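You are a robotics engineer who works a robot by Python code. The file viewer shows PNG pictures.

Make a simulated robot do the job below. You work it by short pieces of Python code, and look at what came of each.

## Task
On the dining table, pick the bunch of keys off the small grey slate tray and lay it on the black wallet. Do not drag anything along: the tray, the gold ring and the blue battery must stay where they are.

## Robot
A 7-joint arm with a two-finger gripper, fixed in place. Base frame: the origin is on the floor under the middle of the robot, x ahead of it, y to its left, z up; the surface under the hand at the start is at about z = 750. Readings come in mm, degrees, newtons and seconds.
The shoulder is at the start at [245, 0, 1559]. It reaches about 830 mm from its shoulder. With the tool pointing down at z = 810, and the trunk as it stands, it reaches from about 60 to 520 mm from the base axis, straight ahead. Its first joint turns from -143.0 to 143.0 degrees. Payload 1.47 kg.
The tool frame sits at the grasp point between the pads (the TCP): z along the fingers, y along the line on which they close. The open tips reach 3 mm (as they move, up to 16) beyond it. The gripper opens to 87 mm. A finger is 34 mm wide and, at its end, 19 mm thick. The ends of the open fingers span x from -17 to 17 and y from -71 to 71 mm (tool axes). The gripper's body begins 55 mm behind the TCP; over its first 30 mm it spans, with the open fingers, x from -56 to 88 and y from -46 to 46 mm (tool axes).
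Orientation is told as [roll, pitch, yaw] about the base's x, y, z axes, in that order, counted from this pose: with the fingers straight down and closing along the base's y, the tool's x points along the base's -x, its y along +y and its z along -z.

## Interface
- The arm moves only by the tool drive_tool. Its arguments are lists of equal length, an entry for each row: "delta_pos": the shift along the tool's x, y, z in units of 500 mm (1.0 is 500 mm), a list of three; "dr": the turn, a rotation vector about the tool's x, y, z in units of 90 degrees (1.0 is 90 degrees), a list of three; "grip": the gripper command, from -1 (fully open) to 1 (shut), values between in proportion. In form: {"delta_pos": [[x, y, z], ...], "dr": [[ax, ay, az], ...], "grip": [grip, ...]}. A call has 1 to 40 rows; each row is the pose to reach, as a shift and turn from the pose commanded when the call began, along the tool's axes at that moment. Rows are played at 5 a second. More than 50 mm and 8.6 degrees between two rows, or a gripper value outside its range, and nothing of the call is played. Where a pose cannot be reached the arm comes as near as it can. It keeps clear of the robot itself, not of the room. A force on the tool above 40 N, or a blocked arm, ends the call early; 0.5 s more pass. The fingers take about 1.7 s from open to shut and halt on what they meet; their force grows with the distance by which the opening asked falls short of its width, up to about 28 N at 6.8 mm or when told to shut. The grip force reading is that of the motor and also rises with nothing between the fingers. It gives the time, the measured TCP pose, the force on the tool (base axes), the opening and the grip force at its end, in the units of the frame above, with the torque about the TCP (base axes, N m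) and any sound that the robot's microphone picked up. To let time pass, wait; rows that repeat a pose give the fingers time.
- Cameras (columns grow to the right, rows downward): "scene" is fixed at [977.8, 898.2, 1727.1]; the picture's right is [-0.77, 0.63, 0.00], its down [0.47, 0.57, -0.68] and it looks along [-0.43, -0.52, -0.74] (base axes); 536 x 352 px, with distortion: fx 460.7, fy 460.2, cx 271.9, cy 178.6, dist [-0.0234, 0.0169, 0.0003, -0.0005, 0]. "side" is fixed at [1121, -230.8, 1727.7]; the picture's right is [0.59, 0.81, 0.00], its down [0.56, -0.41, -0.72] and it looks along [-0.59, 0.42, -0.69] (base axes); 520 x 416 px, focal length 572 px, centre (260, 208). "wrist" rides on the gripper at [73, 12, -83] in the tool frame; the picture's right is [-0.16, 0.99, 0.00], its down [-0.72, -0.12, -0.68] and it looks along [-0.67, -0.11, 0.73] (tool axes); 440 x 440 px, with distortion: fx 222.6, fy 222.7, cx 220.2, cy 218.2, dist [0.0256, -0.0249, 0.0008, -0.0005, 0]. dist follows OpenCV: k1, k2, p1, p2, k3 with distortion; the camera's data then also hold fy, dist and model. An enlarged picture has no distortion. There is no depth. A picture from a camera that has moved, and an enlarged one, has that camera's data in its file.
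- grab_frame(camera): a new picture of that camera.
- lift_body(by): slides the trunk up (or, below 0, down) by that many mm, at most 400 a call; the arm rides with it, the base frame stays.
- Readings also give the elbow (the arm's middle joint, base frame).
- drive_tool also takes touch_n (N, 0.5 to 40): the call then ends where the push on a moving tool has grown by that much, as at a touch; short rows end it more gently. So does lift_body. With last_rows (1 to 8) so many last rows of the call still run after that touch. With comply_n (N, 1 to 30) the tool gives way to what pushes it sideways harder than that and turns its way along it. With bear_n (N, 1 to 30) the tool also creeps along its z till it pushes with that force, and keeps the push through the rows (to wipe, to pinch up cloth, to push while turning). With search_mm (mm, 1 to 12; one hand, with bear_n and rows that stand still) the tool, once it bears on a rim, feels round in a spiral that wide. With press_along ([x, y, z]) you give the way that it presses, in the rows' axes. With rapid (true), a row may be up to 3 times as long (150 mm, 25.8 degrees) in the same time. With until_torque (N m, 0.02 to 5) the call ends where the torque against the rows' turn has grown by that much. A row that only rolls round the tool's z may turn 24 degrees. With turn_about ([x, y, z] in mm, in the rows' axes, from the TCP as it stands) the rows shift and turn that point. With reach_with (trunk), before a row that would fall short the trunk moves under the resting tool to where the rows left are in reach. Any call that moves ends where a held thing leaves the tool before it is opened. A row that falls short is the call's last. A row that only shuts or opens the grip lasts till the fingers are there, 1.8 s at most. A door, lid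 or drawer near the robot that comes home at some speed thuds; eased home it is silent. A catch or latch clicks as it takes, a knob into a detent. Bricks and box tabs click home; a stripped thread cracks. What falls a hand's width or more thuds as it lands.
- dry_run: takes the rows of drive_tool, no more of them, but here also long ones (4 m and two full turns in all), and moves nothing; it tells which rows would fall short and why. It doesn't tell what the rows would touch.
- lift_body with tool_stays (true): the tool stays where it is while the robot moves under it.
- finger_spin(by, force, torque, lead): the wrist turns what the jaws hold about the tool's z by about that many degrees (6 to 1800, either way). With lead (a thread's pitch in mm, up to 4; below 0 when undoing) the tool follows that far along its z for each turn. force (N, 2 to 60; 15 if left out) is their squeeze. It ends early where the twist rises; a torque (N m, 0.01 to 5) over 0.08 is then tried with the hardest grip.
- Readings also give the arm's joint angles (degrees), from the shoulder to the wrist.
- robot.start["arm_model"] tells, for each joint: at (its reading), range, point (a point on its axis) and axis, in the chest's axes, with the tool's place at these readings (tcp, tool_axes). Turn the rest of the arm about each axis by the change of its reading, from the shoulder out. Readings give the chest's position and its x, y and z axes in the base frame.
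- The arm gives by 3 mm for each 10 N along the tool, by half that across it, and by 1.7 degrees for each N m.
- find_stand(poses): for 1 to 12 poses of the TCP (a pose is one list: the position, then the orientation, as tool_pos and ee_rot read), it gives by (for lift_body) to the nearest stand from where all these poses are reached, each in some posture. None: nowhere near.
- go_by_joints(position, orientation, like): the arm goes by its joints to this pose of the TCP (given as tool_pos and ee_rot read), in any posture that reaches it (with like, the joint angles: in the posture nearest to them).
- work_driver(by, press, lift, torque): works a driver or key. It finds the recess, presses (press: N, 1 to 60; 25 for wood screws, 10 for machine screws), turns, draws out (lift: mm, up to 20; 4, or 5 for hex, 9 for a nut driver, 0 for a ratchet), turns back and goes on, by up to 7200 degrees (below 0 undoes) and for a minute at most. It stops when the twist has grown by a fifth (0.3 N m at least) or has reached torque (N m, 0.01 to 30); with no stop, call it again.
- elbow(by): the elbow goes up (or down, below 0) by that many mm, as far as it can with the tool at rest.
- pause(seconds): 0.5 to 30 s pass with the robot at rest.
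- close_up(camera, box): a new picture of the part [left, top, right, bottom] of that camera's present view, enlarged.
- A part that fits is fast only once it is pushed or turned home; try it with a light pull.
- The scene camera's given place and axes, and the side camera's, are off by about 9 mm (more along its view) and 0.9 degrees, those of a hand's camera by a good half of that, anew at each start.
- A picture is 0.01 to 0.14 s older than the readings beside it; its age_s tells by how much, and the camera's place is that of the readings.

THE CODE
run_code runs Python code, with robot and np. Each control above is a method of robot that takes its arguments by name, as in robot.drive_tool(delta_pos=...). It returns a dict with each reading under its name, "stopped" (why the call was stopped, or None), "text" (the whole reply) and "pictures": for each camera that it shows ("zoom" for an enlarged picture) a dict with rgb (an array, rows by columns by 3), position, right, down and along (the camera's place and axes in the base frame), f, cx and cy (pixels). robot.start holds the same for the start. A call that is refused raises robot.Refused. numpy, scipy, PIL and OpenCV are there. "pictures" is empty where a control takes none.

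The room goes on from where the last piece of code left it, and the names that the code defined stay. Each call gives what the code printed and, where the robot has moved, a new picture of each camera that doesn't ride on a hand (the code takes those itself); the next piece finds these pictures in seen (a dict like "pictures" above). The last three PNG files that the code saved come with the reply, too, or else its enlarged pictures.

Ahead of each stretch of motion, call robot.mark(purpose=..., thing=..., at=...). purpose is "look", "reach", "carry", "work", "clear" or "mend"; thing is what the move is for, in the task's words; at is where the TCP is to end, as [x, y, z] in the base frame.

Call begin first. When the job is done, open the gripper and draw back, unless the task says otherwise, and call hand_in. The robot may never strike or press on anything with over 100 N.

Request:
begin()

```text
The code runs in /workdir/runs/start0.
time: 0.0
tool_pos: [452.4, -43.8, 1045.6]
ee_rot: [0.0, 0.1, -0.1]
contact_force: [0.2, -0.1, -0.7]
ft_torque: [-0.06, -0.02, 0.0]
width: 86.7
gripper_force: 0.0
joint angles: [3.3, -1.6, -25.6, 36.4, -61.5, -39.3, -50.1]
elbow: [349.6, 78.8, 1227.0]
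trunk travel left (down, up): [-849.0, 391.0]
chest position: [-0.1, 0.3, 1473.8]
chest axes: [[1.0, 0.0, 0.0], [0.0, 1.0, 0.0], [0.0, 0.0, 1.0]]
at 0 s; pictures: scene, side
```

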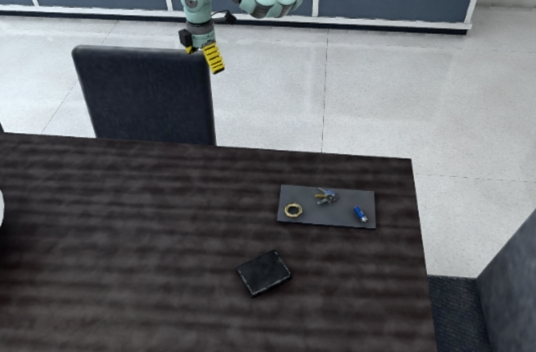

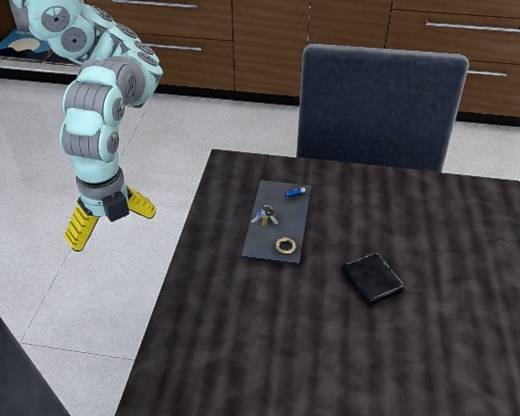

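```python
from PIL import Image
print(robot.start.keys())
print(robot.start['arm_model'])
def sv(p,n):
    Image.fromarray(np.asarray(p['rgb']).astype(np.uint8)).save(n)
z1=robot.close_up(camera='side',box=[230,170,330,270]);print(z1['text'])
z2=robot.close_up(camera='scene',box=[270,165,385,245]);print(z2['text'])
z1=z1['pictures']['zoom'];z2=z2['pictures']['zoom']
w0=robot.grab_frame(camera='wrist');print(w0['text']);w0=w0['pictures']['wrist']
for z in (z1,z2,w0): print({k:(v if k!='rgb' else v.shape) for k,v in z.items()})
sv(z1,'a.png');sv(z2,'b.png');sv(w0,'c.png')
```

```text
dict_keys(['stopped', 'text', 'time', 'tool_pos', 'ee_rot', 'contact_force', 'ft_torque', 'width', 'gripper_force', 'joint angles', 'elbow', 'trunk travel left (down, up)', 'chest position', 'chest axes', 'pictures', 'arm_model'])
{'at': [3.3, -1.59, -25.57, 36.43, -61.53, -39.34, -50.11], 'range': [[-141.0, 141.0], [-24.0, 37.0], [-36.0, 36.0], [-17.0, 37.0], [-164.0, 164.0], [-39.0, 39.0], [-172.0, 172.0]], 'point': [[245.0, 0.0, 85.0], [241.1, 0.2, -93.8], [234.8, 20.9, -182.9], [350.7, 79.0, -244.6], [377.3, 47.2, -222.5], [453.2, -43.6, -245.4], [453.2, -43.6, -305.4]], 'axis': [[0.0, 0.0, -1.0], [-0.1726, -2.995, 0.0], [-1.9897, 0.1146, 0.1666], [-0.4035, -2.4909, -3.1036], [0.5664, -0.6771, 0.4698], [-2.3014, -1.9245, 0.0009], [-0.0003, -0.0001, -1.0]], 'slides': [False, False, False, False, False, False, False], 'tcp': [453.2, -43.6, -427.8], 'tool_axes': [[-1.0, -0.0002, 0.0003], [-0.0002, 1.0, -0.0001], [-0.0003, -0.0001, -1.0]]}
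4.16 times; it has an f, cx and cy of its own
4.37 times; it has an f, cx and cy of its own
taken
{'position': array([1121. , -230.8, 1727.7]), 'right': array([0.5864, 0.81  , 0.    ]), 'down': array([ 0.56  , -0.4054, -0.7225]), 'along': array([-0.5852,  0.4237, -0.6913]), 'f': 2377.3, 'cx': 176.8, 'cy': 158.1, 'age_s': 0.035, 'rgb': (416, 520, 3)}
{'position': array([ 977.8,  898.2, 1727.1]), 'right': array([-0.7736,  0.6336,  0.    ]), 'down': array([ 0.4659,  0.5688, -0.6778]), 'along': array([-0.4295, -0.5244, -0.7352]), 'f': 2014.5, 'cx': 24.2, 'cy': 59.6, 'age_s': 0.032, 'rgb': (351, 536, 3)}
{'position': array([ 379.2,  -33. , 1128.7]), 'right': array([ 0.1572,  0.9876, -0.    ]), 'down': array([ 0.7239, -0.1152,  0.6802]), 'along': array([ 0.6718, -0.107 , -0.733 ]), 'f': 222.6, 'cx': 220.2, 'cy': 218.2, 'fy': 222.7, 'dist': array([ 0.0256, -0.0249,  0.0008, -0.0005,  0.    ]), 'model': 'radial', 'age_s': 0.037, 'rgb': (440, 440, 3)}
at 0 s; pictures: a.png, b.png, c.png
```

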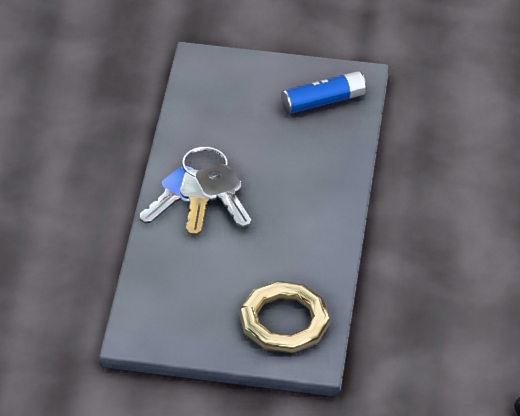

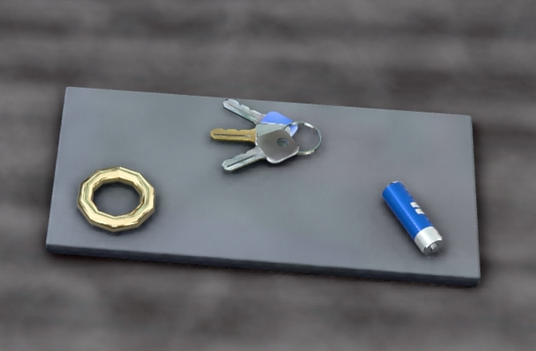

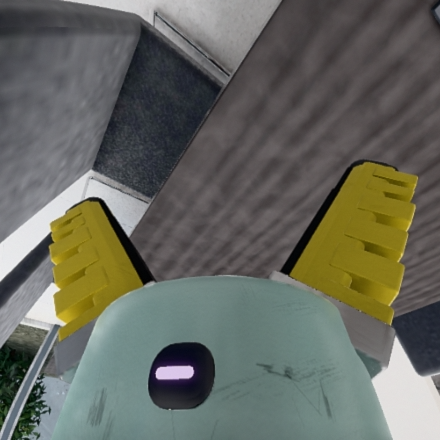

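```python
import cv2
def ray(p,u,v):
    if p.get('dist') is not None:
        K=np.array([[p['f'],0,p['cx']],[0,p.get('fy',p['f']),p['cy']],[0,0,1.]])
        x,y=cv2.undistortPoints(np.array([[[u,v]]],float),K,np.array(p['dist'],float))[0,0]
    else: x,y=(u-p['cx'])/p['f'],(v-p['cy'])/p['f']
    d=np.array(p['along'])+x*np.array(p['right'])+y*np.array(p['down'])
    return np.array(p['position'],float),d/np.linalg.norm(d)
def onz(p,u,v,z):
    o,d=ray(p,u,v);return o+d*(z-o[2])/d[2]
def tri(*obs):
    A=np.zeros((3,3));b=np.zeros(3);R=[ray(*o) for o in obs]
    for o,d in R:
        M=np.eye(3)-np.outer(d,d);A+=M;b+=M@o
    X=np.linalg.solve(A,b)
    return X,[np.linalg.norm(np.cross(X-o,d)) for o,d in R]
def proj(p,X):
    d=np.array(X,float)-p['position'];z=d@p['along'];x=d@p['right']/z;y=d@p['down']/z
    if p.get('dist') is not None:
        k1,k2,p1,p2,k3=p['dist'];r=x*x+y*y;s=1+k1*r+k2*r*r
        x,y=x*s+2*p1*x*y+p2*(r+2*x*x),y*s+p1*(r+2*y*y)+2*p2*x*y
    return np.array([p['cx']+p['f']*x,p['cy']+p.get('fy',p['f'])*y])
np.set_printoptions(precision=1,suppress=True)
pairs={'c1':((179,42),(471,115)),'c2':((388,66),(480,279)),'c3':((341,387),(46,244)),'c4':((100,358),(67,87)),'hole':((214,175),(282,142)),'gold tip':((193,233),(210,134)),'bluetip':((142,218),(224,102)),'silver tip':((246,224),(224,167)),'ring':((285,315),(116,198)),'kring':((204,160),(304,138))}
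for k,(a,b) in pairs.items():
    print(k,*tri((z1,*a),(z2,*b)),onz(z1,*a,760),onz(z2,*b,760))
z3=robot.close_up(camera='side',box=[330,240,415,315])['pictures']['zoom']
z4=robot.close_up(camera='scene',box=[220,240,310,305])['pictures']['zoom']
z5=robot.close_up(camera='side',box=[244,196,288,234])['pictures']['zoom']
sv(z3,'a.png');sv(z4,'b.png');sv(z5,'c.png')
```

```text
c1 [219.9 424.5 759. ] [np.float64(1.9248300089406685), np.float64(1.924830008940716)] [218.2 424.5 760. ] [223.1 425.8 760. ]
c2 [312.8 515.6 758.7] [np.float64(1.7585338113552724), np.float64(1.758533811355211)] [311.6 515.2 760. ] [315.8 516.8 760. ]
c3 [495.8 331.3 756.8] [np.float64(0.893080038886907), np.float64(0.8930800388870578)] [496.8 329.6 760. ] [498.4 333.6 760. ]
c4 [401.4 239.6 753.8] [np.float64(1.430420395033475), np.float64(1.4304203950337182)] [404.2 236.9 760. ] [406.7 244.5 760. ]
hole [333.1 367.7 765.2] [np.float64(2.0444231311530987), np.float64(2.0444231311531844)] [326.1 371.5 760. ] [332.  365.7 760. ]
gold tip [361.1 332.2 761.6] [np.float64(2.067437803627209), np.float64(2.0674378036273926)] [357.3 333.6 760. ] [362.6 332.2 760. ]
bluetip [333.7 316.6 759.6] [np.float64(2.7916542609808657), np.float64(2.7916542609809096)] [330.4 317.  760. ] [337.2 318.1 760. ]
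silver tip [374.9 359.2 764.4] [np.float64(1.7845725688922456), np.float64(1.784572568892174)] [369.2 362.4 760. ] [374.2 357.5 760. ]
ring [442.5 334.9 763.5] [np.float64(1.6614787800613335), np.float64(1.6614787800615227)] [438.  337.3 760. ] [442.5 333.5 760. ]
kring [317.5 372.3 762.2] [np.float64(2.4521008172302197), np.float64(2.452100817230114)] [312.5 374.3 760. ] [319.  372.1 760. ]
at 0 s; pictures: a.png, b.png, c.png
```

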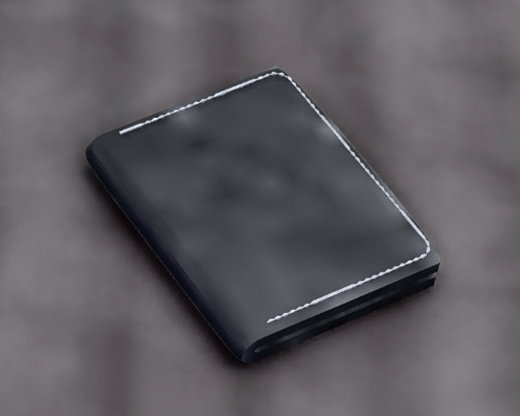

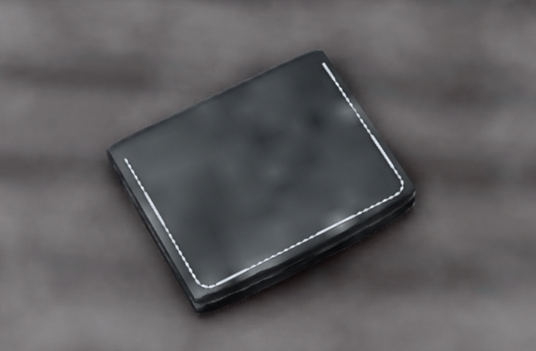

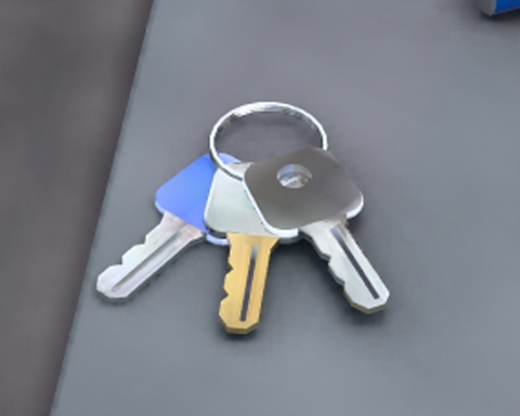

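```python
for k,(a,b) in {'s1':((120,132),(324,64)),'s2':((268,321),(125,159)),'k1':((281,73),(403,189)),'k2':((429,251),(204,287))}.items():
    print(k,*tri((z3,*a),(z4,*b)))
z6=robot.close_up(camera='scene',box=[305,180,355,213])['pictures']['zoom']
def ortho(p,c,z,half=60,s=5):
    n=int(2*half*s)
    j,i=np.meshgrid(np.arange(n),np.arange(n))
    X=np.stack([c[0]-half+j/s,c[1]+half-i/s,np.full(j.shape,float(z))],-1).reshape(-1,3)
    uv=proj(p,X).T.reshape(n,n,2).astype(np.float32)
    im=cv2.remap(np.asarray(p['rgb']).astype(np.uint8),uv[...,0],uv[...,1],cv2.INTER_CUBIC)
    for x in range(int(np.ceil((c[0]-half)/20))*20,int(c[0]+half),20):
        u=int((x-c[0]+half)*s);cv2.line(im,(u,0),(u,10),(255,255,0),1);cv2.putText(im,str(x),(u-12,22),0,.4,(255,255,0))
        for y in range(int(np.ceil((c[1]-half)/20))*20,int(c[1]+half),20):
            v=int((c[1]+half-y)*s);cv2.circle(im,(u,v),1,(255,0,0),-1);cv2.putText(im,str(y),(0,v+4),0,.4,(255,255,0))
    return im
Image.fromarray(np.hstack([ortho(z5,(340,352),762),ortho(z6,(340,352),762)])).save('a.png');sv(z6,'b.png')
Image.fromarray(np.hstack([ortho(robot.start['pictures']['side'],(430,380),760,250,1.2),ortho(robot.start['pictures']['scene'],(430,380),760,250,1.2)])).save('c.png')
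```

```text
s1 [565.6 409.6 766.8] [np.float64(0.7128883139545148), np.float64(0.7128883139545595)]
s2 [666.9 392.  766.3] [np.float64(0.0270583325245098), np.float64(0.02705833252449109)]
k1 [581.  482.7 768. ] [np.float64(0.5936072802192538), np.float64(0.5936072802192811)]
k2 [679.  464.9 767.4] [np.float64(0.34537159297223874), np.float64(0.3453715929720813)]
at 0 s; pictures: a.png, b.png, c.png
```

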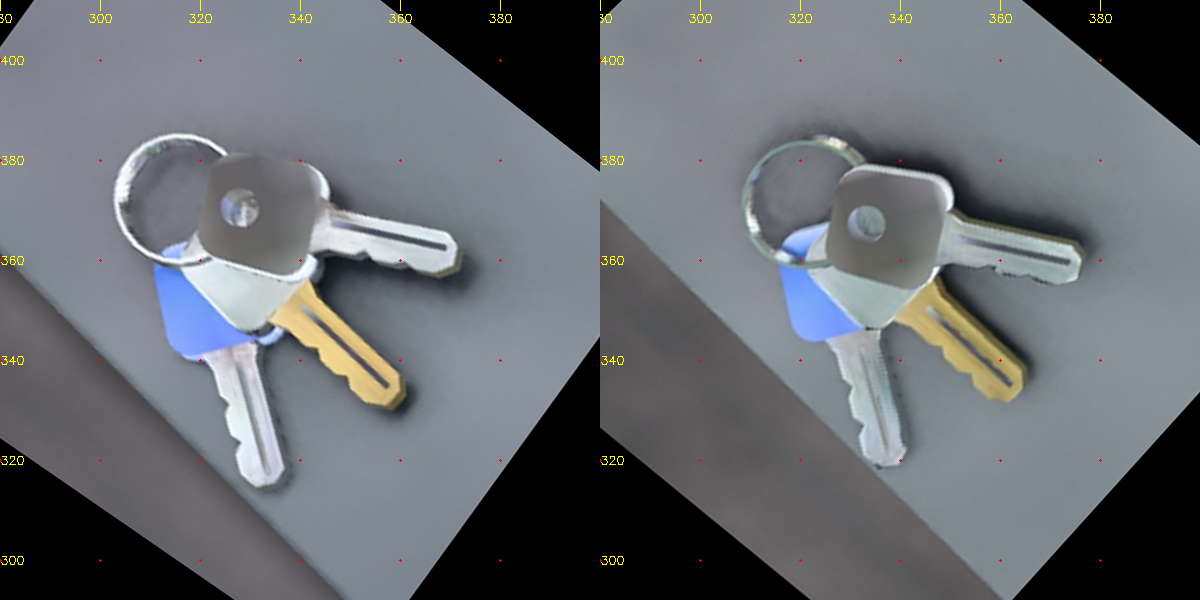

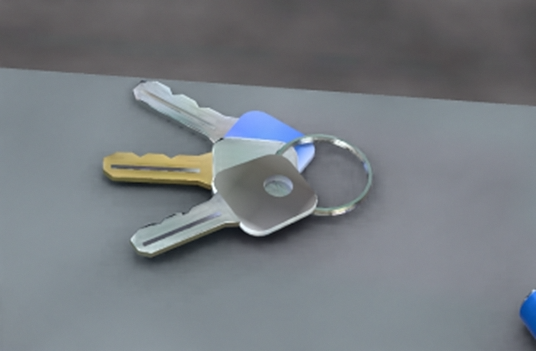

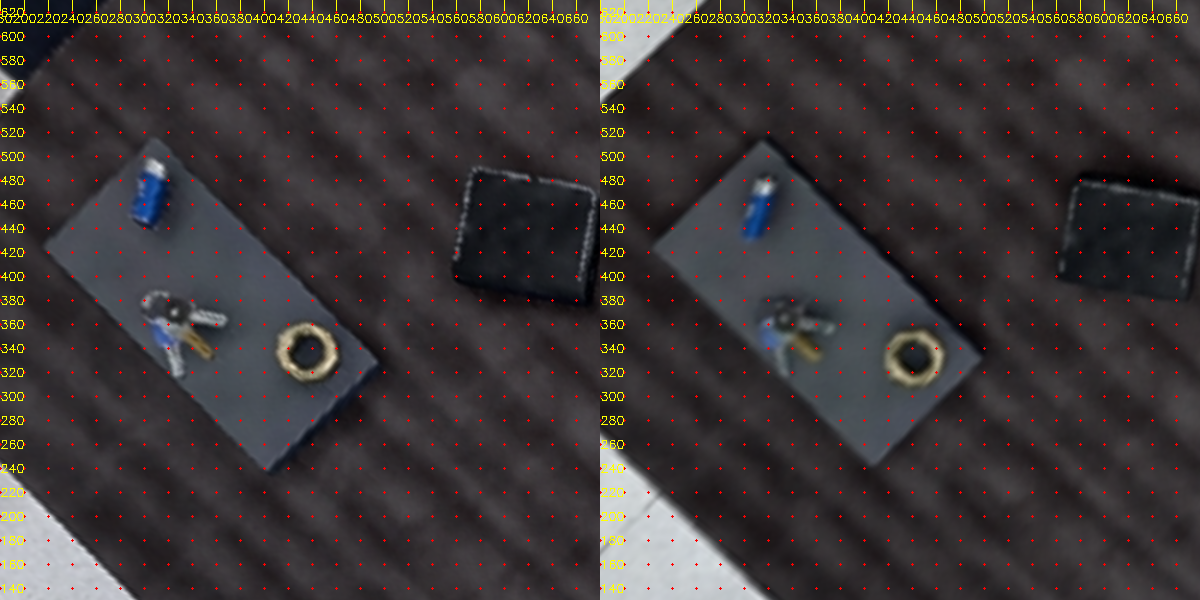

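```python
g1=robot.close_up(camera='side',box=[55,165,175,261])['pictures']['zoom']
g2=robot.close_up(camera='scene',box=[155,10,265,82])['pictures']['zoom']
sv(g1,'a.png');sv(g2,'b.png')
for yaw in (-45,135):
  for y2 in (yaw,yaw+45,yaw-45):
    r=robot.find_stand(poses=[[330,360,768,0,0,yaw],[330,360,870,0,0,yaw],[622,432,780,0,0,y2],[622,432,860,0,0,y2]]);print(yaw,y2,r['text'])
print(robot.find_stand(poses=[[330,360,768,0,0,-45]])['text'])
print(robot.find_stand(poses=[[622,432,780,0,0,-45]])['text'])
```

```text
-45 -45 by: None
-45 0 by: None
-45 -90 by: None
135 135 by: None
135 180 by: None
135 90 by: None
by: -300.0
by: None
at 0 s; pictures: scene, side, a.png, b.png
```

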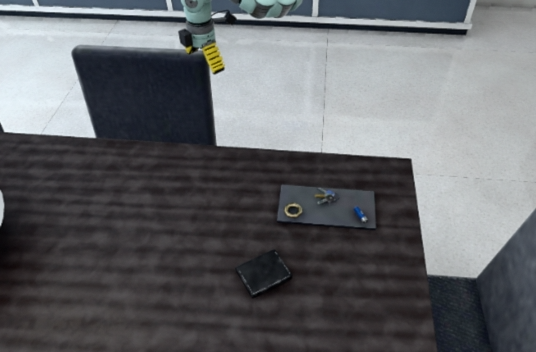

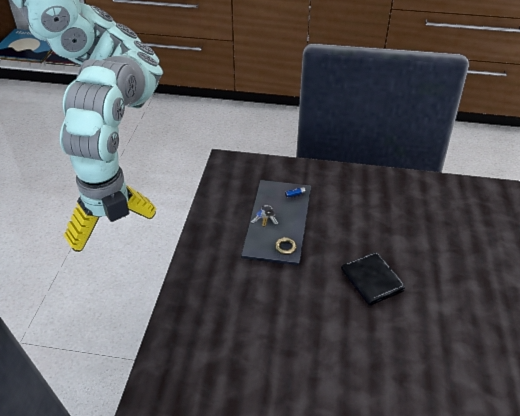

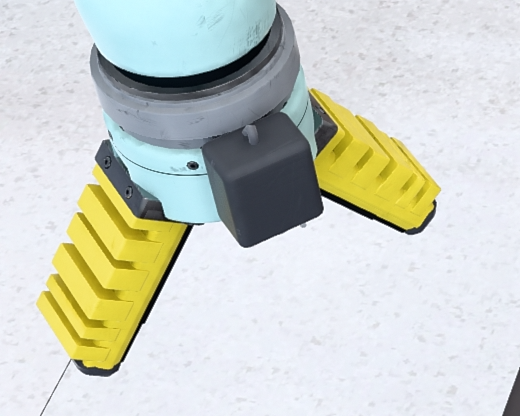

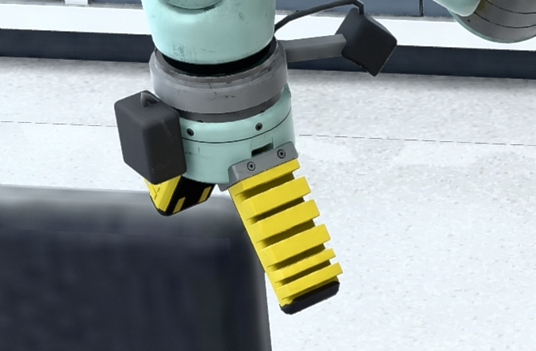

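```python
from scipy.spatial.transform import Rotation as Rot, Slerp
R0=np.diag([-1.,1,-1])
def R_of(e): return Rot.from_euler('xyz',e,degrees=True).as_matrix()@R0
def e_of(R): return Rot.from_matrix(R@R0.T).as_euler('xyz',degrees=True)
def leanR(yaw,lean,az):
    a=np.radians(az);ax=np.array([np.sin(a),-np.cos(a),0])
    return Rot.from_rotvec(ax*np.radians(lean)).as_matrix()@R_of([0,0,yaw])
print(leanR(0,20,49)[:,2]*100)
import time
for lean in (0,5,10,15,20,30,40):
  out=[]
  for yaw in (-45,0,49,135,-131):
    r=robot.find_stand(poses=[[622,432,783,*map(float,e_of(leanR(yaw,lean,49)))]]);out.append(r['text'])
  print(lean,out)
for p in ((600,420),(590,415),(560,390)):
    print(p,robot.find_stand(poses=[[*p,783,0,0,49]])['text'])
```

```text
[ 22.4  25.8 -94. ]
0 ['by: None', 'by: None', 'by: None', 'by: None', 'by: None']
5 ['by: None', 'by: None', 'by: None', 'by: None', 'by: None']
10 ['by: None', 'by: None', 'by: None', 'by: None', 'by: None']
15 ['by: None', 'by: None', 'by: None', 'by: None', 'by: None']
20 ['by: -500.0', 'by: -500.0', 'by: -500.0', 'by: -500.0', 'by: None']
30 ['by: -500.0', 'by: -500.0', 'by: -500.0', 'by: -500.0', 'by: -500.0']
40 ['by: -400.0', 'by: -400.0', 'by: -400.0', 'by: -400.0', 'by: -400.0']
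(600, 420) by: None
(590, 415) by: None
(560, 390) by: -500.0
at 0 s; pictures: scene, side
```

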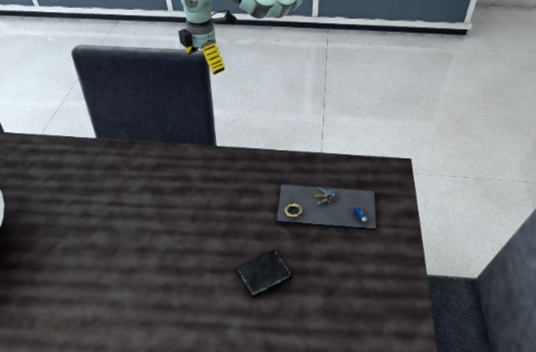

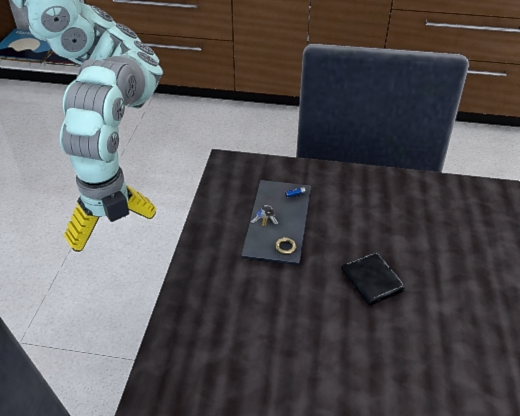

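```python
AM=robot.start['arm_model']
q0=np.array(AM['at']);rng=np.array(AM['range']);PT=np.array(AM['point']);AX=np.array(AM['axis'])
def fk(q,chest=1473.8):
    R=np.eye(3);t=np.zeros(3);pts=[]
    for i in range(7):
        pts.append(R@PT[i]+t)
        Ri=Rot.from_rotvec(AX[i]*np.radians(q[i]-q0[i])).as_matrix()
        t=R@(PT[i]-Ri@PT[i])+t;R=R@Ri
    c=np.array([0,0,chest])
    return R@np.array(AM['tcp'])+t+c,R@np.array(AM['tool_axes']).T,np.array(pts)+c
from scipy.optimize import least_squares
def ik(p,R,chest,qi,reg=0.02):
    def f(q):
        a,b,_=fk(q,chest)
        return np.r_[a-p,300*Rot.from_matrix(b@R.T).as_rotvec(),reg*(q-qi)*np.linalg.norm(AX,axis=1)]
    s=least_squares(f,np.clip(qi,rng[:,0]+.01,rng[:,1]-.01),bounds=(rng[:,0],rng[:,1]),max_nfev=60)
    return s.x,np.linalg.norm(s.fun[:6])
print(fk(np.zeros(7)))
print(fk(q0))
S=robot.start['pictures']['side'];C=robot.start['pictures']['scene']
print('table corner',tri((S,212,150),(C,411,159)))
print('edge',onz(S,116,413,750),onz(C,2,133,750),onz(S,518,181,750))
for z in (850,900,950,1000):
    print(z,'chair1',onz(C,75,47,z),onz(C,205,52,z),onz(S,0,320,z),onz(S,66,414,z),'chair2',onz(S,305,45,z),onz(S,467,55,z))
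print('wrist chair',[onz(w0,138,17,z) for z in (450,900,950)])
a=Image.fromarray(np.asarray(C['rgb'])).resize((1072,704),Image.LANCZOS);a.save('a.png')
a=Image.fromarray(np.asarray(S['rgb'])).resize((1040,832),Image.LANCZOS);a.save('b.png')
```

```text
(array([282.4,  20.3, 884.4]), array([[-1., -0., -0.],
       [-0.,  1., -0.],
       [ 0., -0., -1.]]), array([[ 245. ,    0. , 1558.8],
       [ 241.1,   -0. , 1380. ],
       [ 241. ,   20.3, 1290.6],
       [ 358.2,   20.3, 1207.5],
       [ 358.2,   20.3, 1160.5],
       [ 282.3,   20.3, 1066.8],
       [ 282.3,   20.3, 1006.8]]))
(array([ 453.2,  -43.6, 1046. ]), array([[-1., -0., -0.],
       [-0.,  1., -0.],
       [ 0., -0., -1.]]), array([[ 245. ,    0. , 1558.8],
       [ 241.1,    0.2, 1380. ],
       [ 234.8,   20.9, 1290.9],
       [ 350.7,   79. , 1229.2],
       [ 377.3,   47.2, 1251.3],
       [ 453.2,  -43.6, 1228.4],
       [ 453.2,  -43.6, 1168.4]]))
table corner (array([ 23.2, 400.3, 743.7]), [np.float64(1.9830775461820838), np.float64(1.9830775461823018)])
edge [ 573.7 -154.5  750. ] [ 948.1 -498.6  750. ] [604.9 972.1 750. ]
850 chair1 [ 602.4 -659.8  850. ] [ 265.3 -338.9  850. ] [ 338.8 -256.4  850. ] [ 583.9 -228.4  850. ] chair2 [-142.9  860.1  850. ] [ 199.5 1224.7  850. ]
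900 chair1 [ 623.8 -571.   900. ] [ 305.9 -268.4  900. ] [ 383.4 -254.9  900. ] [ 614.5 -228.5  900. ] chair2 [-70.9 798.  900. ] [ 252.  1141.8  900. ]
950 chair1 [ 645.2 -482.2  950. ] [ 346.5 -197.9  950. ] [ 428.  -253.4  950. ] [ 645.1 -228.7  950. ] chair2 [  1.1 735.8 950. ] [ 304.5 1058.8  950. ]
1000 chair1 [ 666.6 -393.4 1000. ] [ 387.2 -127.4 1000. ] [ 472.5 -252.  1000. ] [ 675.7 -228.8 1000. ] chair2 [  73.1  673.7 1000. ] [ 357.   975.9 1000. ]
wrist chair [array([ 358.9, -217.8,  450. ]), array([372.4, -95.3, 900. ]), array([373.9, -81.6, 950. ])]
at 0 s; pictures: a.png, b.png
```

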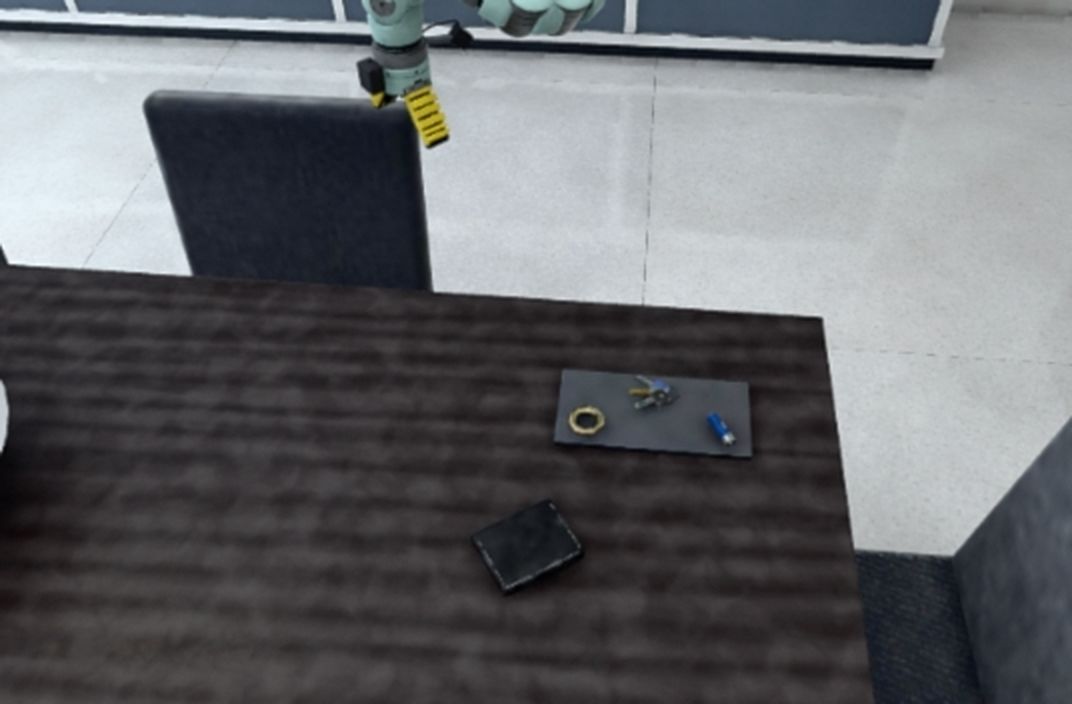

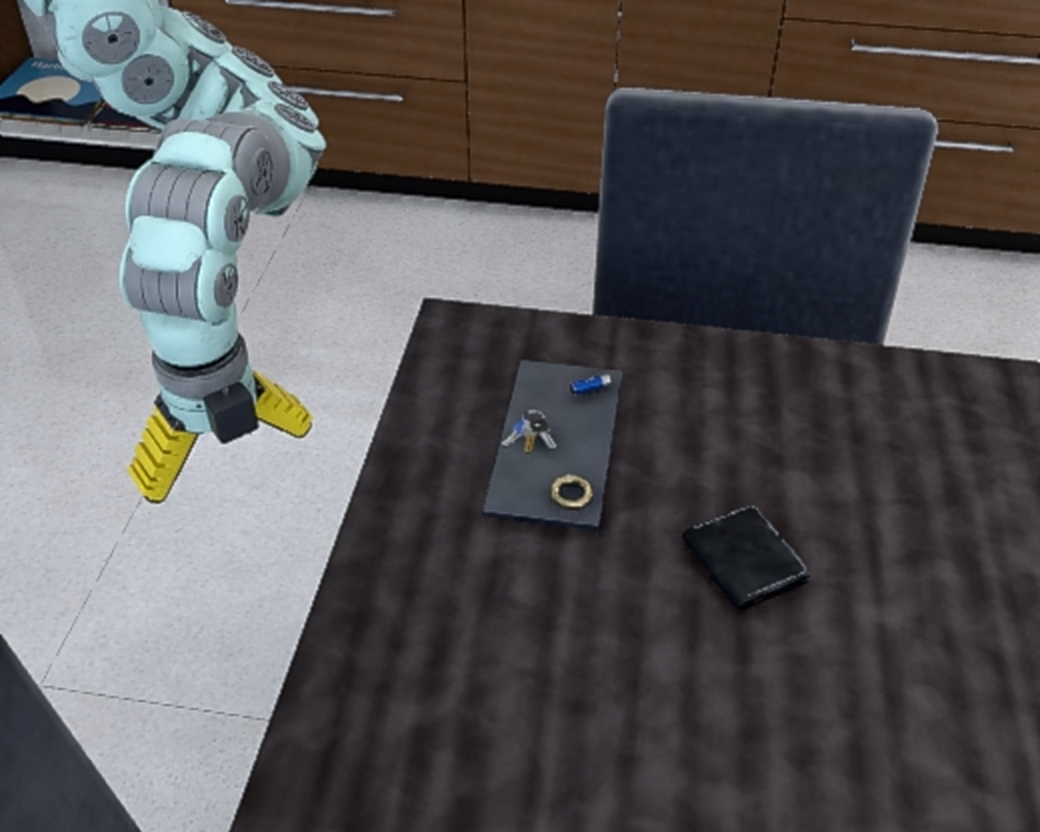

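```python
rs=np.random.RandomState(0)
def ikall(p,R,chest,n=10):
    out=[]
    for i in range(n):
        qi=rng[:,0]+(rng[:,1]-rng[:,0])*rs.rand(7) if i else q0
        q,e=ik(np.array(p,float),R,chest,qi,0.001);out.append((e,q))
    out.sort(key=lambda x:x[0]);return out
for by in (-400,-450,-500,-550):
    for lean in (0,10,15,20,25):
        o=ikall((618,428,783),leanR(-45,lean,49),1473.8+by,6)
        print(by,lean,round(o[0][0],1),o[0][1],fk(o[0][1],1473.8+by)[2][:,2])
```

```text
-400 0 173.3 [-39.   17.8  -7.1  15.4  -8.4 -33.   91.7] [1158.8  980.   926.5  972.2  992.4  964.4  906.8]
-400 10 147.7 [-39.   17.4  -7.1  15.4  -8.1 -30.4  91.5] [1158.8  980.   925.3  968.6  988.1  958.1  903.1]
-400 15 135.4 [-39.   17.2  -7.   15.4  -8.  -29.   91.4] [1158.8  980.   924.5  966.3  985.3  954.1  900.6]
-400 20 123.5 [-39.   17.   -7.   15.4  -7.9 -27.6  91.3] [1158.8  980.   923.6  963.6  982.1  949.4  897.7]
-400 25 112.2 [-38.9  16.7  -7.   15.5  -7.7 -26.1  91.2] [1158.8  980.   922.5  960.5  978.4  944.   894.3]
-450 0 173.5 [-38.8  19.6  -7.1  15.4  -7.6 -34.7  92. ] [1108.8  930.   883.7  942.1  966.4  949.7  892.3]
-450 10 147.3 [-38.8  19.3  -7.1  15.4  -7.4 -32.2  91.9] [1108.8  930.   882.6  939.3  963.   944.8  889.9]
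-450 15 134.5 [-38.8  19.2  -7.1  15.4  -7.4 -30.8  91.8] [1108.8  930.   881.9  937.4  960.7  941.4  888.2]
-450 20 122.1 [-38.8  19.   -7.1  15.4  -7.3 -29.4  91.7] [1108.8  930.   881.1  935.1  958.   937.4  886. ]
-450 25 110.1 [-38.8  18.7  -7.   15.5  -7.2 -28.   91.6] [1108.8  930.   880.1  932.4  954.8  932.7  883.3]
-500 0 177.8 [-38.5  21.4  -7.2  15.4  -6.8 -36.3  92.3] [1058.8  880.   841.2  911.8  939.8  934.6  877.4]
-500 10 151.1 [-38.5  21.2  -7.1  15.4  -6.6 -33.8  92.2] [1058.8  880.   840.4  909.7  937.3  931.   876.5]
-500 15 138.0 [-38.5  21.1  -7.1  15.5  -6.6 -32.5  92.2] [1058.8  880.   839.8  908.2  935.6  928.4  875.4]
-500 20 125.2 [-38.5  20.9  -7.1  15.5  -6.5 -31.2  92.1] [1058.8  880.   839.1  906.3  933.3  925.1  874. ]
-500 25 112.7 [-38.6  20.7  -7.1  15.5  -6.4 -29.8  92. ] [1058.8  880.   838.2  904.1  930.7  921.2  872.1]
-550 0 186.0 [-38.1  23.2  -7.2  15.5  -5.8 -37.8  92.6] [1008.8  830.   798.9  880.7  912.1  918.3  861.3]
-550 10 159.0 [-38.1  23.1  -7.1  15.5  -5.6 -35.3  92.5] [1008.8  830.   798.3  879.4  910.6  916.   861.8]
-550 15 145.7 [-38.1  23.   -7.1  15.5  -5.6 -34.1  92.5] [1008.8  830.   797.9  878.3  909.3  914.   861.6]
-550 20 132.6 [-38.2  22.9  -7.1  15.5  -5.5 -32.8  92.5] [1008.8  830.   797.3  876.8  907.6  911.5  860.9]
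-550 25 119.8 [-38.2  22.7  -7.1  15.5  -5.5 -31.4  92.4] [1008.8  830.   796.5  875.   905.4  908.3  859.8]
at 0 s; pictures: none, as the robot has not moved
```

```python
def fs(*prs):
    return robot.find_stand(poses=[[*map(float,p),*map(float,e_of(R))] for p,R in prs])['by']
for p in ((622,432),(612,422),(605,415)):
  for z in (783,810):
    print(p,z,[(lean,fs(((*p,z),leanR(-45,lean,49)))) for lean in (8,10,12,14,16,18,20,24)])
print([ (r,fs(((245+r*np.cos(.85),r*np.sin(.85),783),leanR(-45,0,49)))) for r in range(370,560,15)])
print(fs(((330,360,770),leanR(-45,0,49)),((622,432,783),leanR(-45,20,49))))
cp=np.array(robot.start['tool_pos'],float);cR=R_of(robot.start['ee_rot'])
def rows(poses):
    return dict(delta_pos=[(cR.T@(np.array(p)-cp)/500).tolist() for p,R in poses],dr=[(Rot.from_matrix(cR.T@R).as_rotvec()/(np.pi/2)).tolist() for p,R in poses])
def dry(poses):
    return robot.dry_run(**rows(poses),grip=[-1]*len(poses))['text']
print(dry([((330,360,1000),leanR(-45,0,0))]))
print(dry([((622,432,783),leanR(-45,0,0))]))
print(dry([((622,432,783),leanR(-45,20,49))]))
```

```text
(622, 432) 783 [(8, None), (10, None), (12, None), (14, None), (16, None), (18, -500.0), (20, -500.0), (24, -500.0)]
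(622, 432) 810 [(8, None), (10, None), (12, None), (14, None), (16, None), (18, -400.0), (20, -500.0), (24, -500.0)]
(612, 422) 783 [(8, None), (10, None), (12, None), (14, -500.0), (16, -500.0), (18, -500.0), (20, -500.0), (24, -500.0)]
(612, 422) 810 [(8, None), (10, None), (12, None), (14, -400.0), (16, -500.0), (18, -500.0), (20, -500.0), (24, -400.0)]
(605, 415) 783 [(8, None), (10, None), (12, -500.0), (14, -500.0), (16, -500.0), (18, -500.0), (20, -500.0), (24, -400.0)]
(605, 415) 810 [(8, None), (10, None), (12, -400.0), (14, -500.0), (16, -500.0), (18, -500.0), (20, -400.0), (24, -400.0)]
[(370, -300.0), (385, -300.0), (400, -300.0), (415, -300.0), (430, -300.0), (445, -400.0), (460, -400.0), (475, -400.0), (490, -500.0), (505, -500.0), (520, None), (535, None), (550, None)]
None
would fall short: row 1 (row 1: joint 3, 4 at its end (1 is at the shoulder); short by 389.0 mm and 41.0 degrees; another posture of the arm reaches the last pose; with reach_with the robot looks for a place from which the rows are in reach)
would fall short: row 1 (row 1: the arm can't take that pose from this posture; short by 245.0 mm and 20.0 degrees; no clear posture reaches the last pose from here; with reach_with the robot looks for a place from which the rows are in reach)
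would fall short: row 1 (row 1: the arm can't take that pose from this posture; short by 211.0 mm and 18.0 degrees; the last pose is in reach with the trunk moved by -400.0 mm; with reach_with the robot looks for a place from which the rows are in reach)
at 0 s; pictures: scene, side
```

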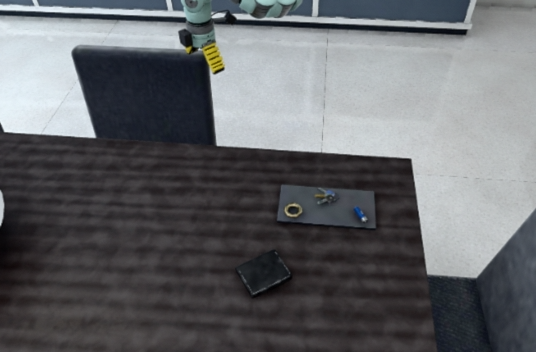

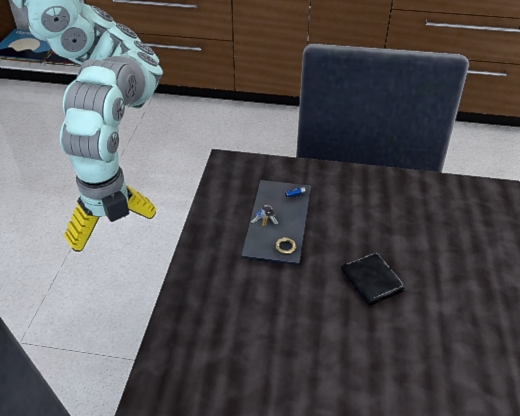

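```python
chain=[(0,(0,0,-1),84.8)]+[(1,(0,-1,0),47)]*3+[(2,(-1,0,0),47)]*2+[(3,(0,-1,0),47)]*4+[(4,(0,0,-1),48.1)]+[(5,(0,-1,0),47)]*2+[(5,(0,-1,0),60),(6,(0,0,-1),122.4)]
def rod(a,t):
    K=np.array([[0,-a[2],a[1]],[a[2],0,-a[0]],[-a[1],a[0],0.]]);return np.eye(3)+np.sin(t)*K+(1-np.cos(t))*K@K
def fk(q,chest=1473.8):
    R=np.eye(3);t=np.array([245,0,85+chest]);pts=[]
    for j,a,L in chain:
        pts.append(t);R=R@rod(a,np.radians(q[j]));t=t-L*R[:,2]
    return t,R@R0,np.array(pts)
print(fk(q0)[:2])
for by in (-250,-300,-350,-400,-425,-450,-500):
    ch=1473.8+by
    for nm,p,R in (('grasp',(330,360,770),leanR(-45,0,0)),('above',(330,360,850),leanR(-45,0,0)),('w16',(616,425,785),leanR(49,16,49)),('w18',(616,425,785),leanR(49,18,49)),('w18up',(616,425,830),leanR(49,18,49))):
        o=ikall(p,R,ch,3)
        print(by,nm,round(o[0][0],1),o[0][1],fk(o[0][1],ch)[2][:,2].min().round())
```

```text
(array([ 453.4,  -43.6, 1046. ]), array([[-1., -0., -0.],
       [-0.,  1., -0.],
       [ 0., -0., -1.]]))
-250 grasp 0.0 [-126.8    5.    36.    13.1 -113.3   30.4  -43.8] 892.0
-250 above 0.0 [-44.7   8.1 -36.   20.2 -68.4 -37.   98.9] 972.0
-250 w16 32.0 [-48.9  24.1   0.   -0.2   0.  -17.7  -0.2] 912.0
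-250 w18 27.2 [-48.9  24.    0.   -0.2   0.1 -16.9  -0.2] 910.0
-250 w18up 12.8 [-48.9  25.8   0.   -0.1   0.1 -19.2  -0.2] 949.0
-300 grasp 0.0 [-49.6   8.  -29.7  20.8 -57.1 -36.8 100.9] 892.0
-300 above 17.0 [-51.7   9.6 -36.   22.8 -72.7 -39.   95.4] 960.0
-300 w16 16.6 [-48.9  26.1   0.   -0.1   0.  -20.1  -0.1] 906.0
-300 w18 11.4 [-48.9  26.    0.   -0.1   0.  -19.4  -0.2] 904.0
-300 w18up 1.0 [-48.9  27.8   0.   -0.    0.  -21.7  -0.2] 947.0
-350 grasp 0.0 [-103.9    9.3   34.6   21.8   67.8  -39.   146.1] 892.0
-350 above 50.7 [-60.7  10.4 -36.   25.8 -80.3 -39.   90.3] 939.0
-350 w16 5.5 [-48.9  28.1   0.    0.    0.  -22.6  -0.1] 903.0
-350 w18 0.1 [-48.8  28.   -0.    0.    0.  -22.   -0.1] 901.0
-350 w18up 0.0 [-42.1  26.2  -4.7   6.   -2.5 -28.2   1.9] 946.0
-400 grasp 30.9 [-55.1   9.9 -36.   23.9 -75.4 -39.   93.6] 871.0
-400 above 80.4 [-71.3  12.  -36.   29.2  88.8  39.  -96.5] 904.0
-400 w16 0.0 [-45.5  28.7  -2.3   2.6  -0.6 -26.8   1.1] 903.0
-400 w18 0.0 [-41.8  26.3  -4.9   6.2  -2.6 -28.6   2. ] 901.0
-400 w18up 0.0 [-29.1  30.1 -13.5   3.2  -2.1 -28.4   6.9] 946.0
-425 grasp 47.5 [-59.8  10.3 -36.   25.5 -79.4 -39.   90.9] 861.0
-425 above 93.6 [-76.7  13.2 -36.   30.8 -98.  -39.   79.4] 885.0
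-425 w16 0.0 [-42.2  29.   -4.6   3.7  -1.1 -28.7   2.2] 903.0
-425 w18 0.0 [-41.   26.9  -5.5   7.   -2.6 -30.3   2.2] 901.0
-425 w18up 0.0 [-37.1  29.1  -8.2   6.6  -2.1 -31.9   3.7] 946.0
-450 grasp 63.2 [-64.9  10.9 -36.   27.2  95.7  39.  -92.2] 851.0
-450 above 105.6 [ -81.5   14.8  -36.    32.2 -105.3  -39.    75.2] 866.0
-450 w16 0.0 [-44.4  29.5  -3.1   4.7  -0.6 -30.5   1.4] 903.0
-450 w18 0.0 [-41.   27.7  -5.5   7.4  -2.2 -31.7   2.3] 901.0
-450 w18up 0.0 [-42.2  29.9  -4.6   7.   -0.8 -33.3   2.1] 946.0
-500 grasp 90.6 [ 50.7 -24.  -36.   -8.7  16.4  39.  -69. ] 834.0
-500 above 61.6 [-138.    37.    36.     5.9  -26.8  -39.    99. ] 924.0
-500 w16 0.0 [-42.2  33.1  -4.5   2.3   0.8 -30.9   2.4] 903.0
-500 w18 0.0 [-32.2  36.8 -11.5  -3.4   6.1 -25.8   5.7] 901.0
-500 w18up 0.0 [-45.9  33.9  -2.    4.    0.5 -33.2   1. ] 917.0
at 0 s; pictures: none, as the robot has not moved
```

```python
def ease(n):
    t=np.arange(1,n+1)/n
    return 0.5*t+0.5*(3*t*t-2*t**3)
def bez(P,s):
    P=[np.array(p,float) for p in P]
    while len(P)>1:P=[a+(b-a)*s for a,b in zip(P[:-1],P[1:])]
    return P[0]
def path(ctrl,R1,n):
    sl=Slerp([0,1],Rot.from_matrix([cR,R1]))
    return [(bez([cp]+list(ctrl),s),sl(min(s,1)).as_matrix()) for s in ease(n)]
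def sim(poses,q,ch):
    for p,R in poses:
        q,e=ik(np.array(p,float),R,ch,q,0.02);print(p,round(e,1),q)
    return q
P1=path([(490,200,1025),(330,360,1046)],leanR(-45,0,0),16)
sim(P1,q0,1473.8)
print(dry(P1))
```

```text
[ 454.9  -25.9 1044.1] 0.0 [ -1.1  -1.7 -26.4  36.3 -62.5 -38.9 -44.2]
[ 457.3   -3.4 1042.4] 0.0 [ -6.4  -1.6 -27.4  36.1 -63.6 -38.3 -36.7]
[ 459.1   22.8 1040.7] 0.0 [-11.9  -1.5 -28.4  35.6 -64.9 -37.6 -27.9]
[ 459.5   51.8 1038.9] 0.0 [-17.1  -1.2 -29.5  35.  -66.1 -36.9 -18.1]
[ 458.2   82.7 1037.5] 0.0 [-21.8  -0.9 -30.5  34.  -67.2 -36.2  -7.6]
[ 454.8  114.7 1036.3] 0.0 [-25.8  -0.4 -31.4  32.9 -68.1 -35.5   3.4]
[ 448.9  147.1 1035.6] 0.0 [-29.    0.  -32.1  31.5 -68.8 -35.   14.7]
[ 440.6  179.1 1035.4] 0.0 [-31.7   0.6 -32.7  30.1 -69.2 -34.6  26.2]
[ 429.9  210.  1035.7] 0.0 [-33.9   1.2 -33.   28.5 -69.2 -34.3  37.6]
[ 417.   239.4 1036.5] 0.0 [-35.7   1.9 -33.2  26.8 -68.9 -34.1  48.9]
[ 402.5  266.7 1037.6] 0.0 [-37.1   2.6 -33.2  25.2 -68.2 -34.   59.8]
[ 386.8  291.5 1039.2] 0.0 [-38.4   3.4 -33.1  23.6 -67.  -34.   70.3]
[ 370.9  313.6 1040.9] 0.0 [-39.5   4.3 -32.9  22.  -65.4 -34.   80.1]
[ 355.5  332.5 1042.8] 0.0 [-40.5   5.2 -32.6  20.5 -63.5 -34.1  89. ]
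[ 341.5  348.1 1044.5] 0.0 [-41.3   6.1 -32.3  19.2 -61.3 -34.1  96.8]
[ 330.  360. 1046.] 0.0 [-42.1   6.9 -31.9  18.2 -59.3 -34.1 103. ]
every row is in reach
at 0 s; pictures: scene, side
```

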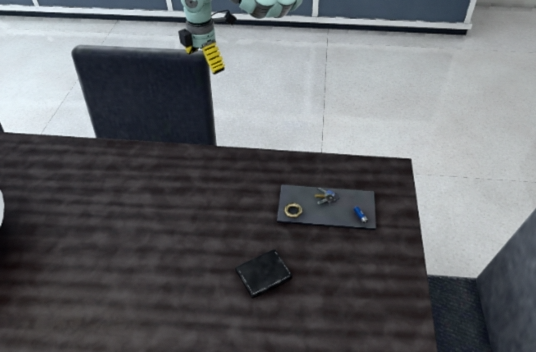

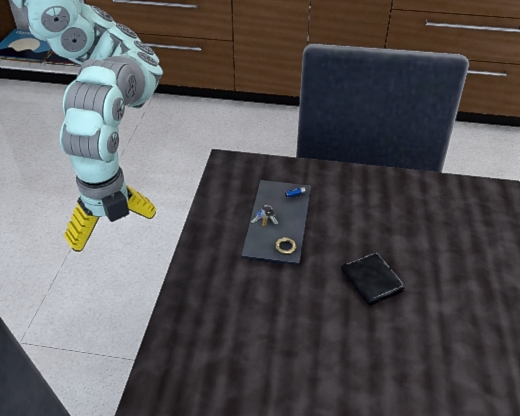

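```python
cg=-1.
def go(poses,g=None,**kw):
    global cp,cR,cg,last
    n=len(poses)
    gs=[cg]*n if g is None else (list(g) if hasattr(g,'__len__') else np.linspace(cg,g,n+1)[1:].tolist())
    r=robot.drive_tool(**rows(poses),grip=[float(x) for x in gs],**kw);last=r
    print(r['text'])
    if r['stopped']: cp=np.array(r['tool_pos'],float);cR=R_of(r['ee_rot'])
    else: cp=np.array(poses[-1][0],float);cR=poses[-1][1]
    cg=gs[-1]
    return r
robot.mark(purpose='reach',thing='bunch of keys',at=[330,360,773])
r=go(P1,-0.2)
w1=robot.grab_frame(camera='wrist')['pictures']['wrist'];sv(w1,'a.png')
```

```text
time: 3.7
tool_pos: [329.6, 360.7, 1047.9]
ee_rot: [0.1, -0.3, -45.0]
contact_force: [-0.6, 0.0, 0.8]
ft_torque: [0.0, -0.02, -0.01]
width: 53.2
gripper_force: 3.4
joint angles: [-41.7, 7.0, -32.2, 18.0, -60.0, -34.1, 103.3]
elbow: [241.8, 224.2, 1266.7]
joints allow a turn about the tool's z of: [60.0, -270.0]
trunk travel left (down, up): [-849.0, 391.0]
chest position: [1.0, -0.6, 1473.7]
chest axes: [[1.0, 0.0, 0.0001], [0.0, 1.0, 0.0001], [-0.0001, -0.0001, 1.0]]
at 4 s; pictures: scene, side, a.png
```

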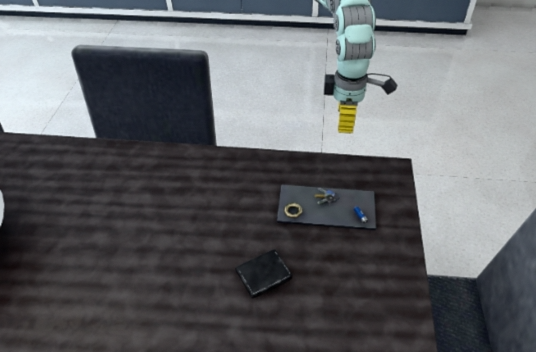

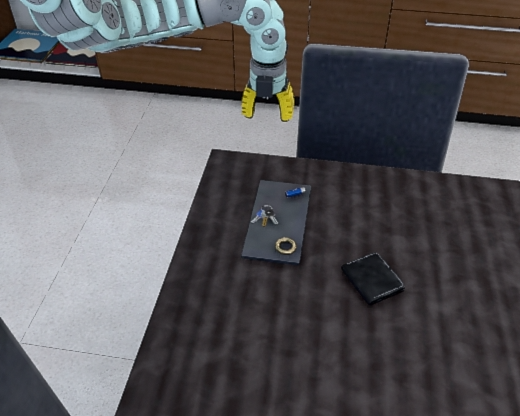

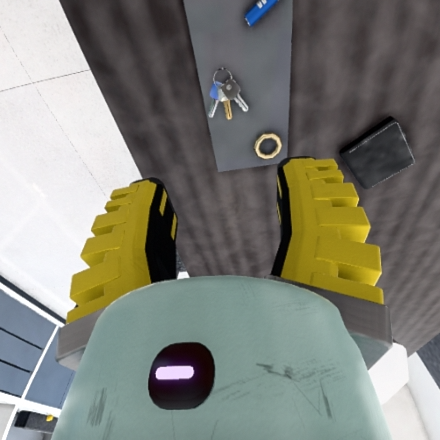

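```python
r1=r
g3=robot.close_up(camera='side',box=[228,66,308,130])['pictures']['zoom']
g4=robot.close_up(camera='scene',box=[305,85,390,141])['pictures']['zoom']
k1=robot.close_up(camera='wrist',box=[185,55,305,175])['pictures']['zoom']
def overlay(p,pts):
    im=np.asarray(p['rgb']).astype(np.uint8).copy()
    for X in pts:
        u,v=proj(p,X);cv2.circle(im,(int(round(u)),int(round(v))),2,(255,0,0),-1)
    return im
T=np.array(r['tool_pos']);RR=R_of(r['ee_rot'])
pts=[T]+[T+RR@np.array([x,y,14]) for x in (-17,17) for y in (-27,27)]
Image.fromarray(overlay(g3,pts)).save('a.png');Image.fromarray(overlay(g4,pts)).save('b.png');sv(k1,'c.png')
```

```text
at 4 s; pictures: a.png, b.png, c.png
```

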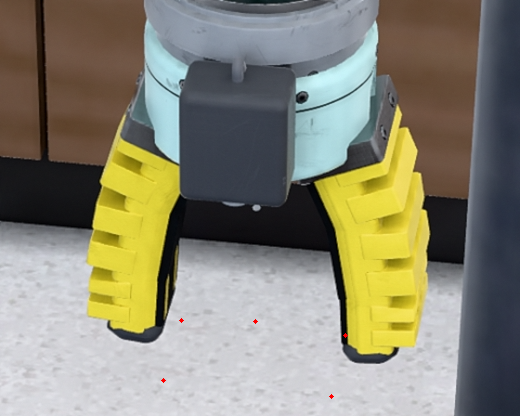

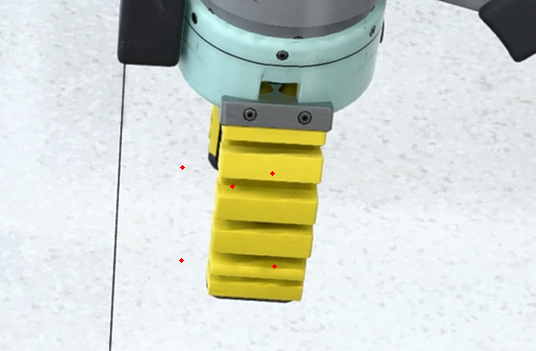

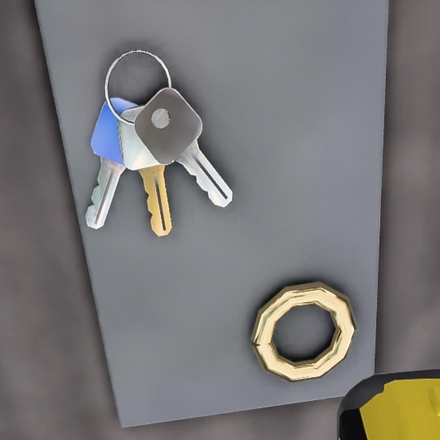

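```python
print(onz(k1,160,118,765))
def lift(by,**kw):
    global cp,last
    c0=last['chest position'][2]
    r=robot.lift_body(by=by,**kw);print(r['text']);last=r
    if not kw.get('tool_stays'): cp=cp+[0,0,r['chest position'][2]-c0]
    return r
r2=lift(-205)
w2=robot.grab_frame(camera='wrist')['pictures']['wrist'];sv(w2,'a.png')
u,v=proj(w2,(335,352,762));print(u,v)
k2=robot.close_up(camera='wrist',box=[int(u-70),int(v-70),int(u+70),int(v+70)])['pictures']['zoom'];sv(k2,'b.png')
```

```text
[345.  360.6 765. ]
time: 7.3
tool_pos: [331.1, 360.2, 841.2]
ee_rot: [0.0, -0.2, -44.9]
contact_force: [0.3, 0.0, 0.1]
ft_torque: [0.02, -0.01, 0.0]
width: 53.2
gripper_force: 3.5
joint angles: [-43.3, 7.1, -31.1, 18.4, -58.0, -34.3, 103.0]
elbow: [244.0, 220.3, 1058.6]
trunk travel left (down, up): [-644.0, 596.0]
chest position: [0.6, 0.4, 1271.3]
chest axes: [[1.0, 0.0, 0.0], [0.0, 1.0, 0.0], [0.0, 0.0, 1.0]]
219.89028760461122 154.07232320266502
at 7 s; pictures: scene, side, a.png, b.png
```

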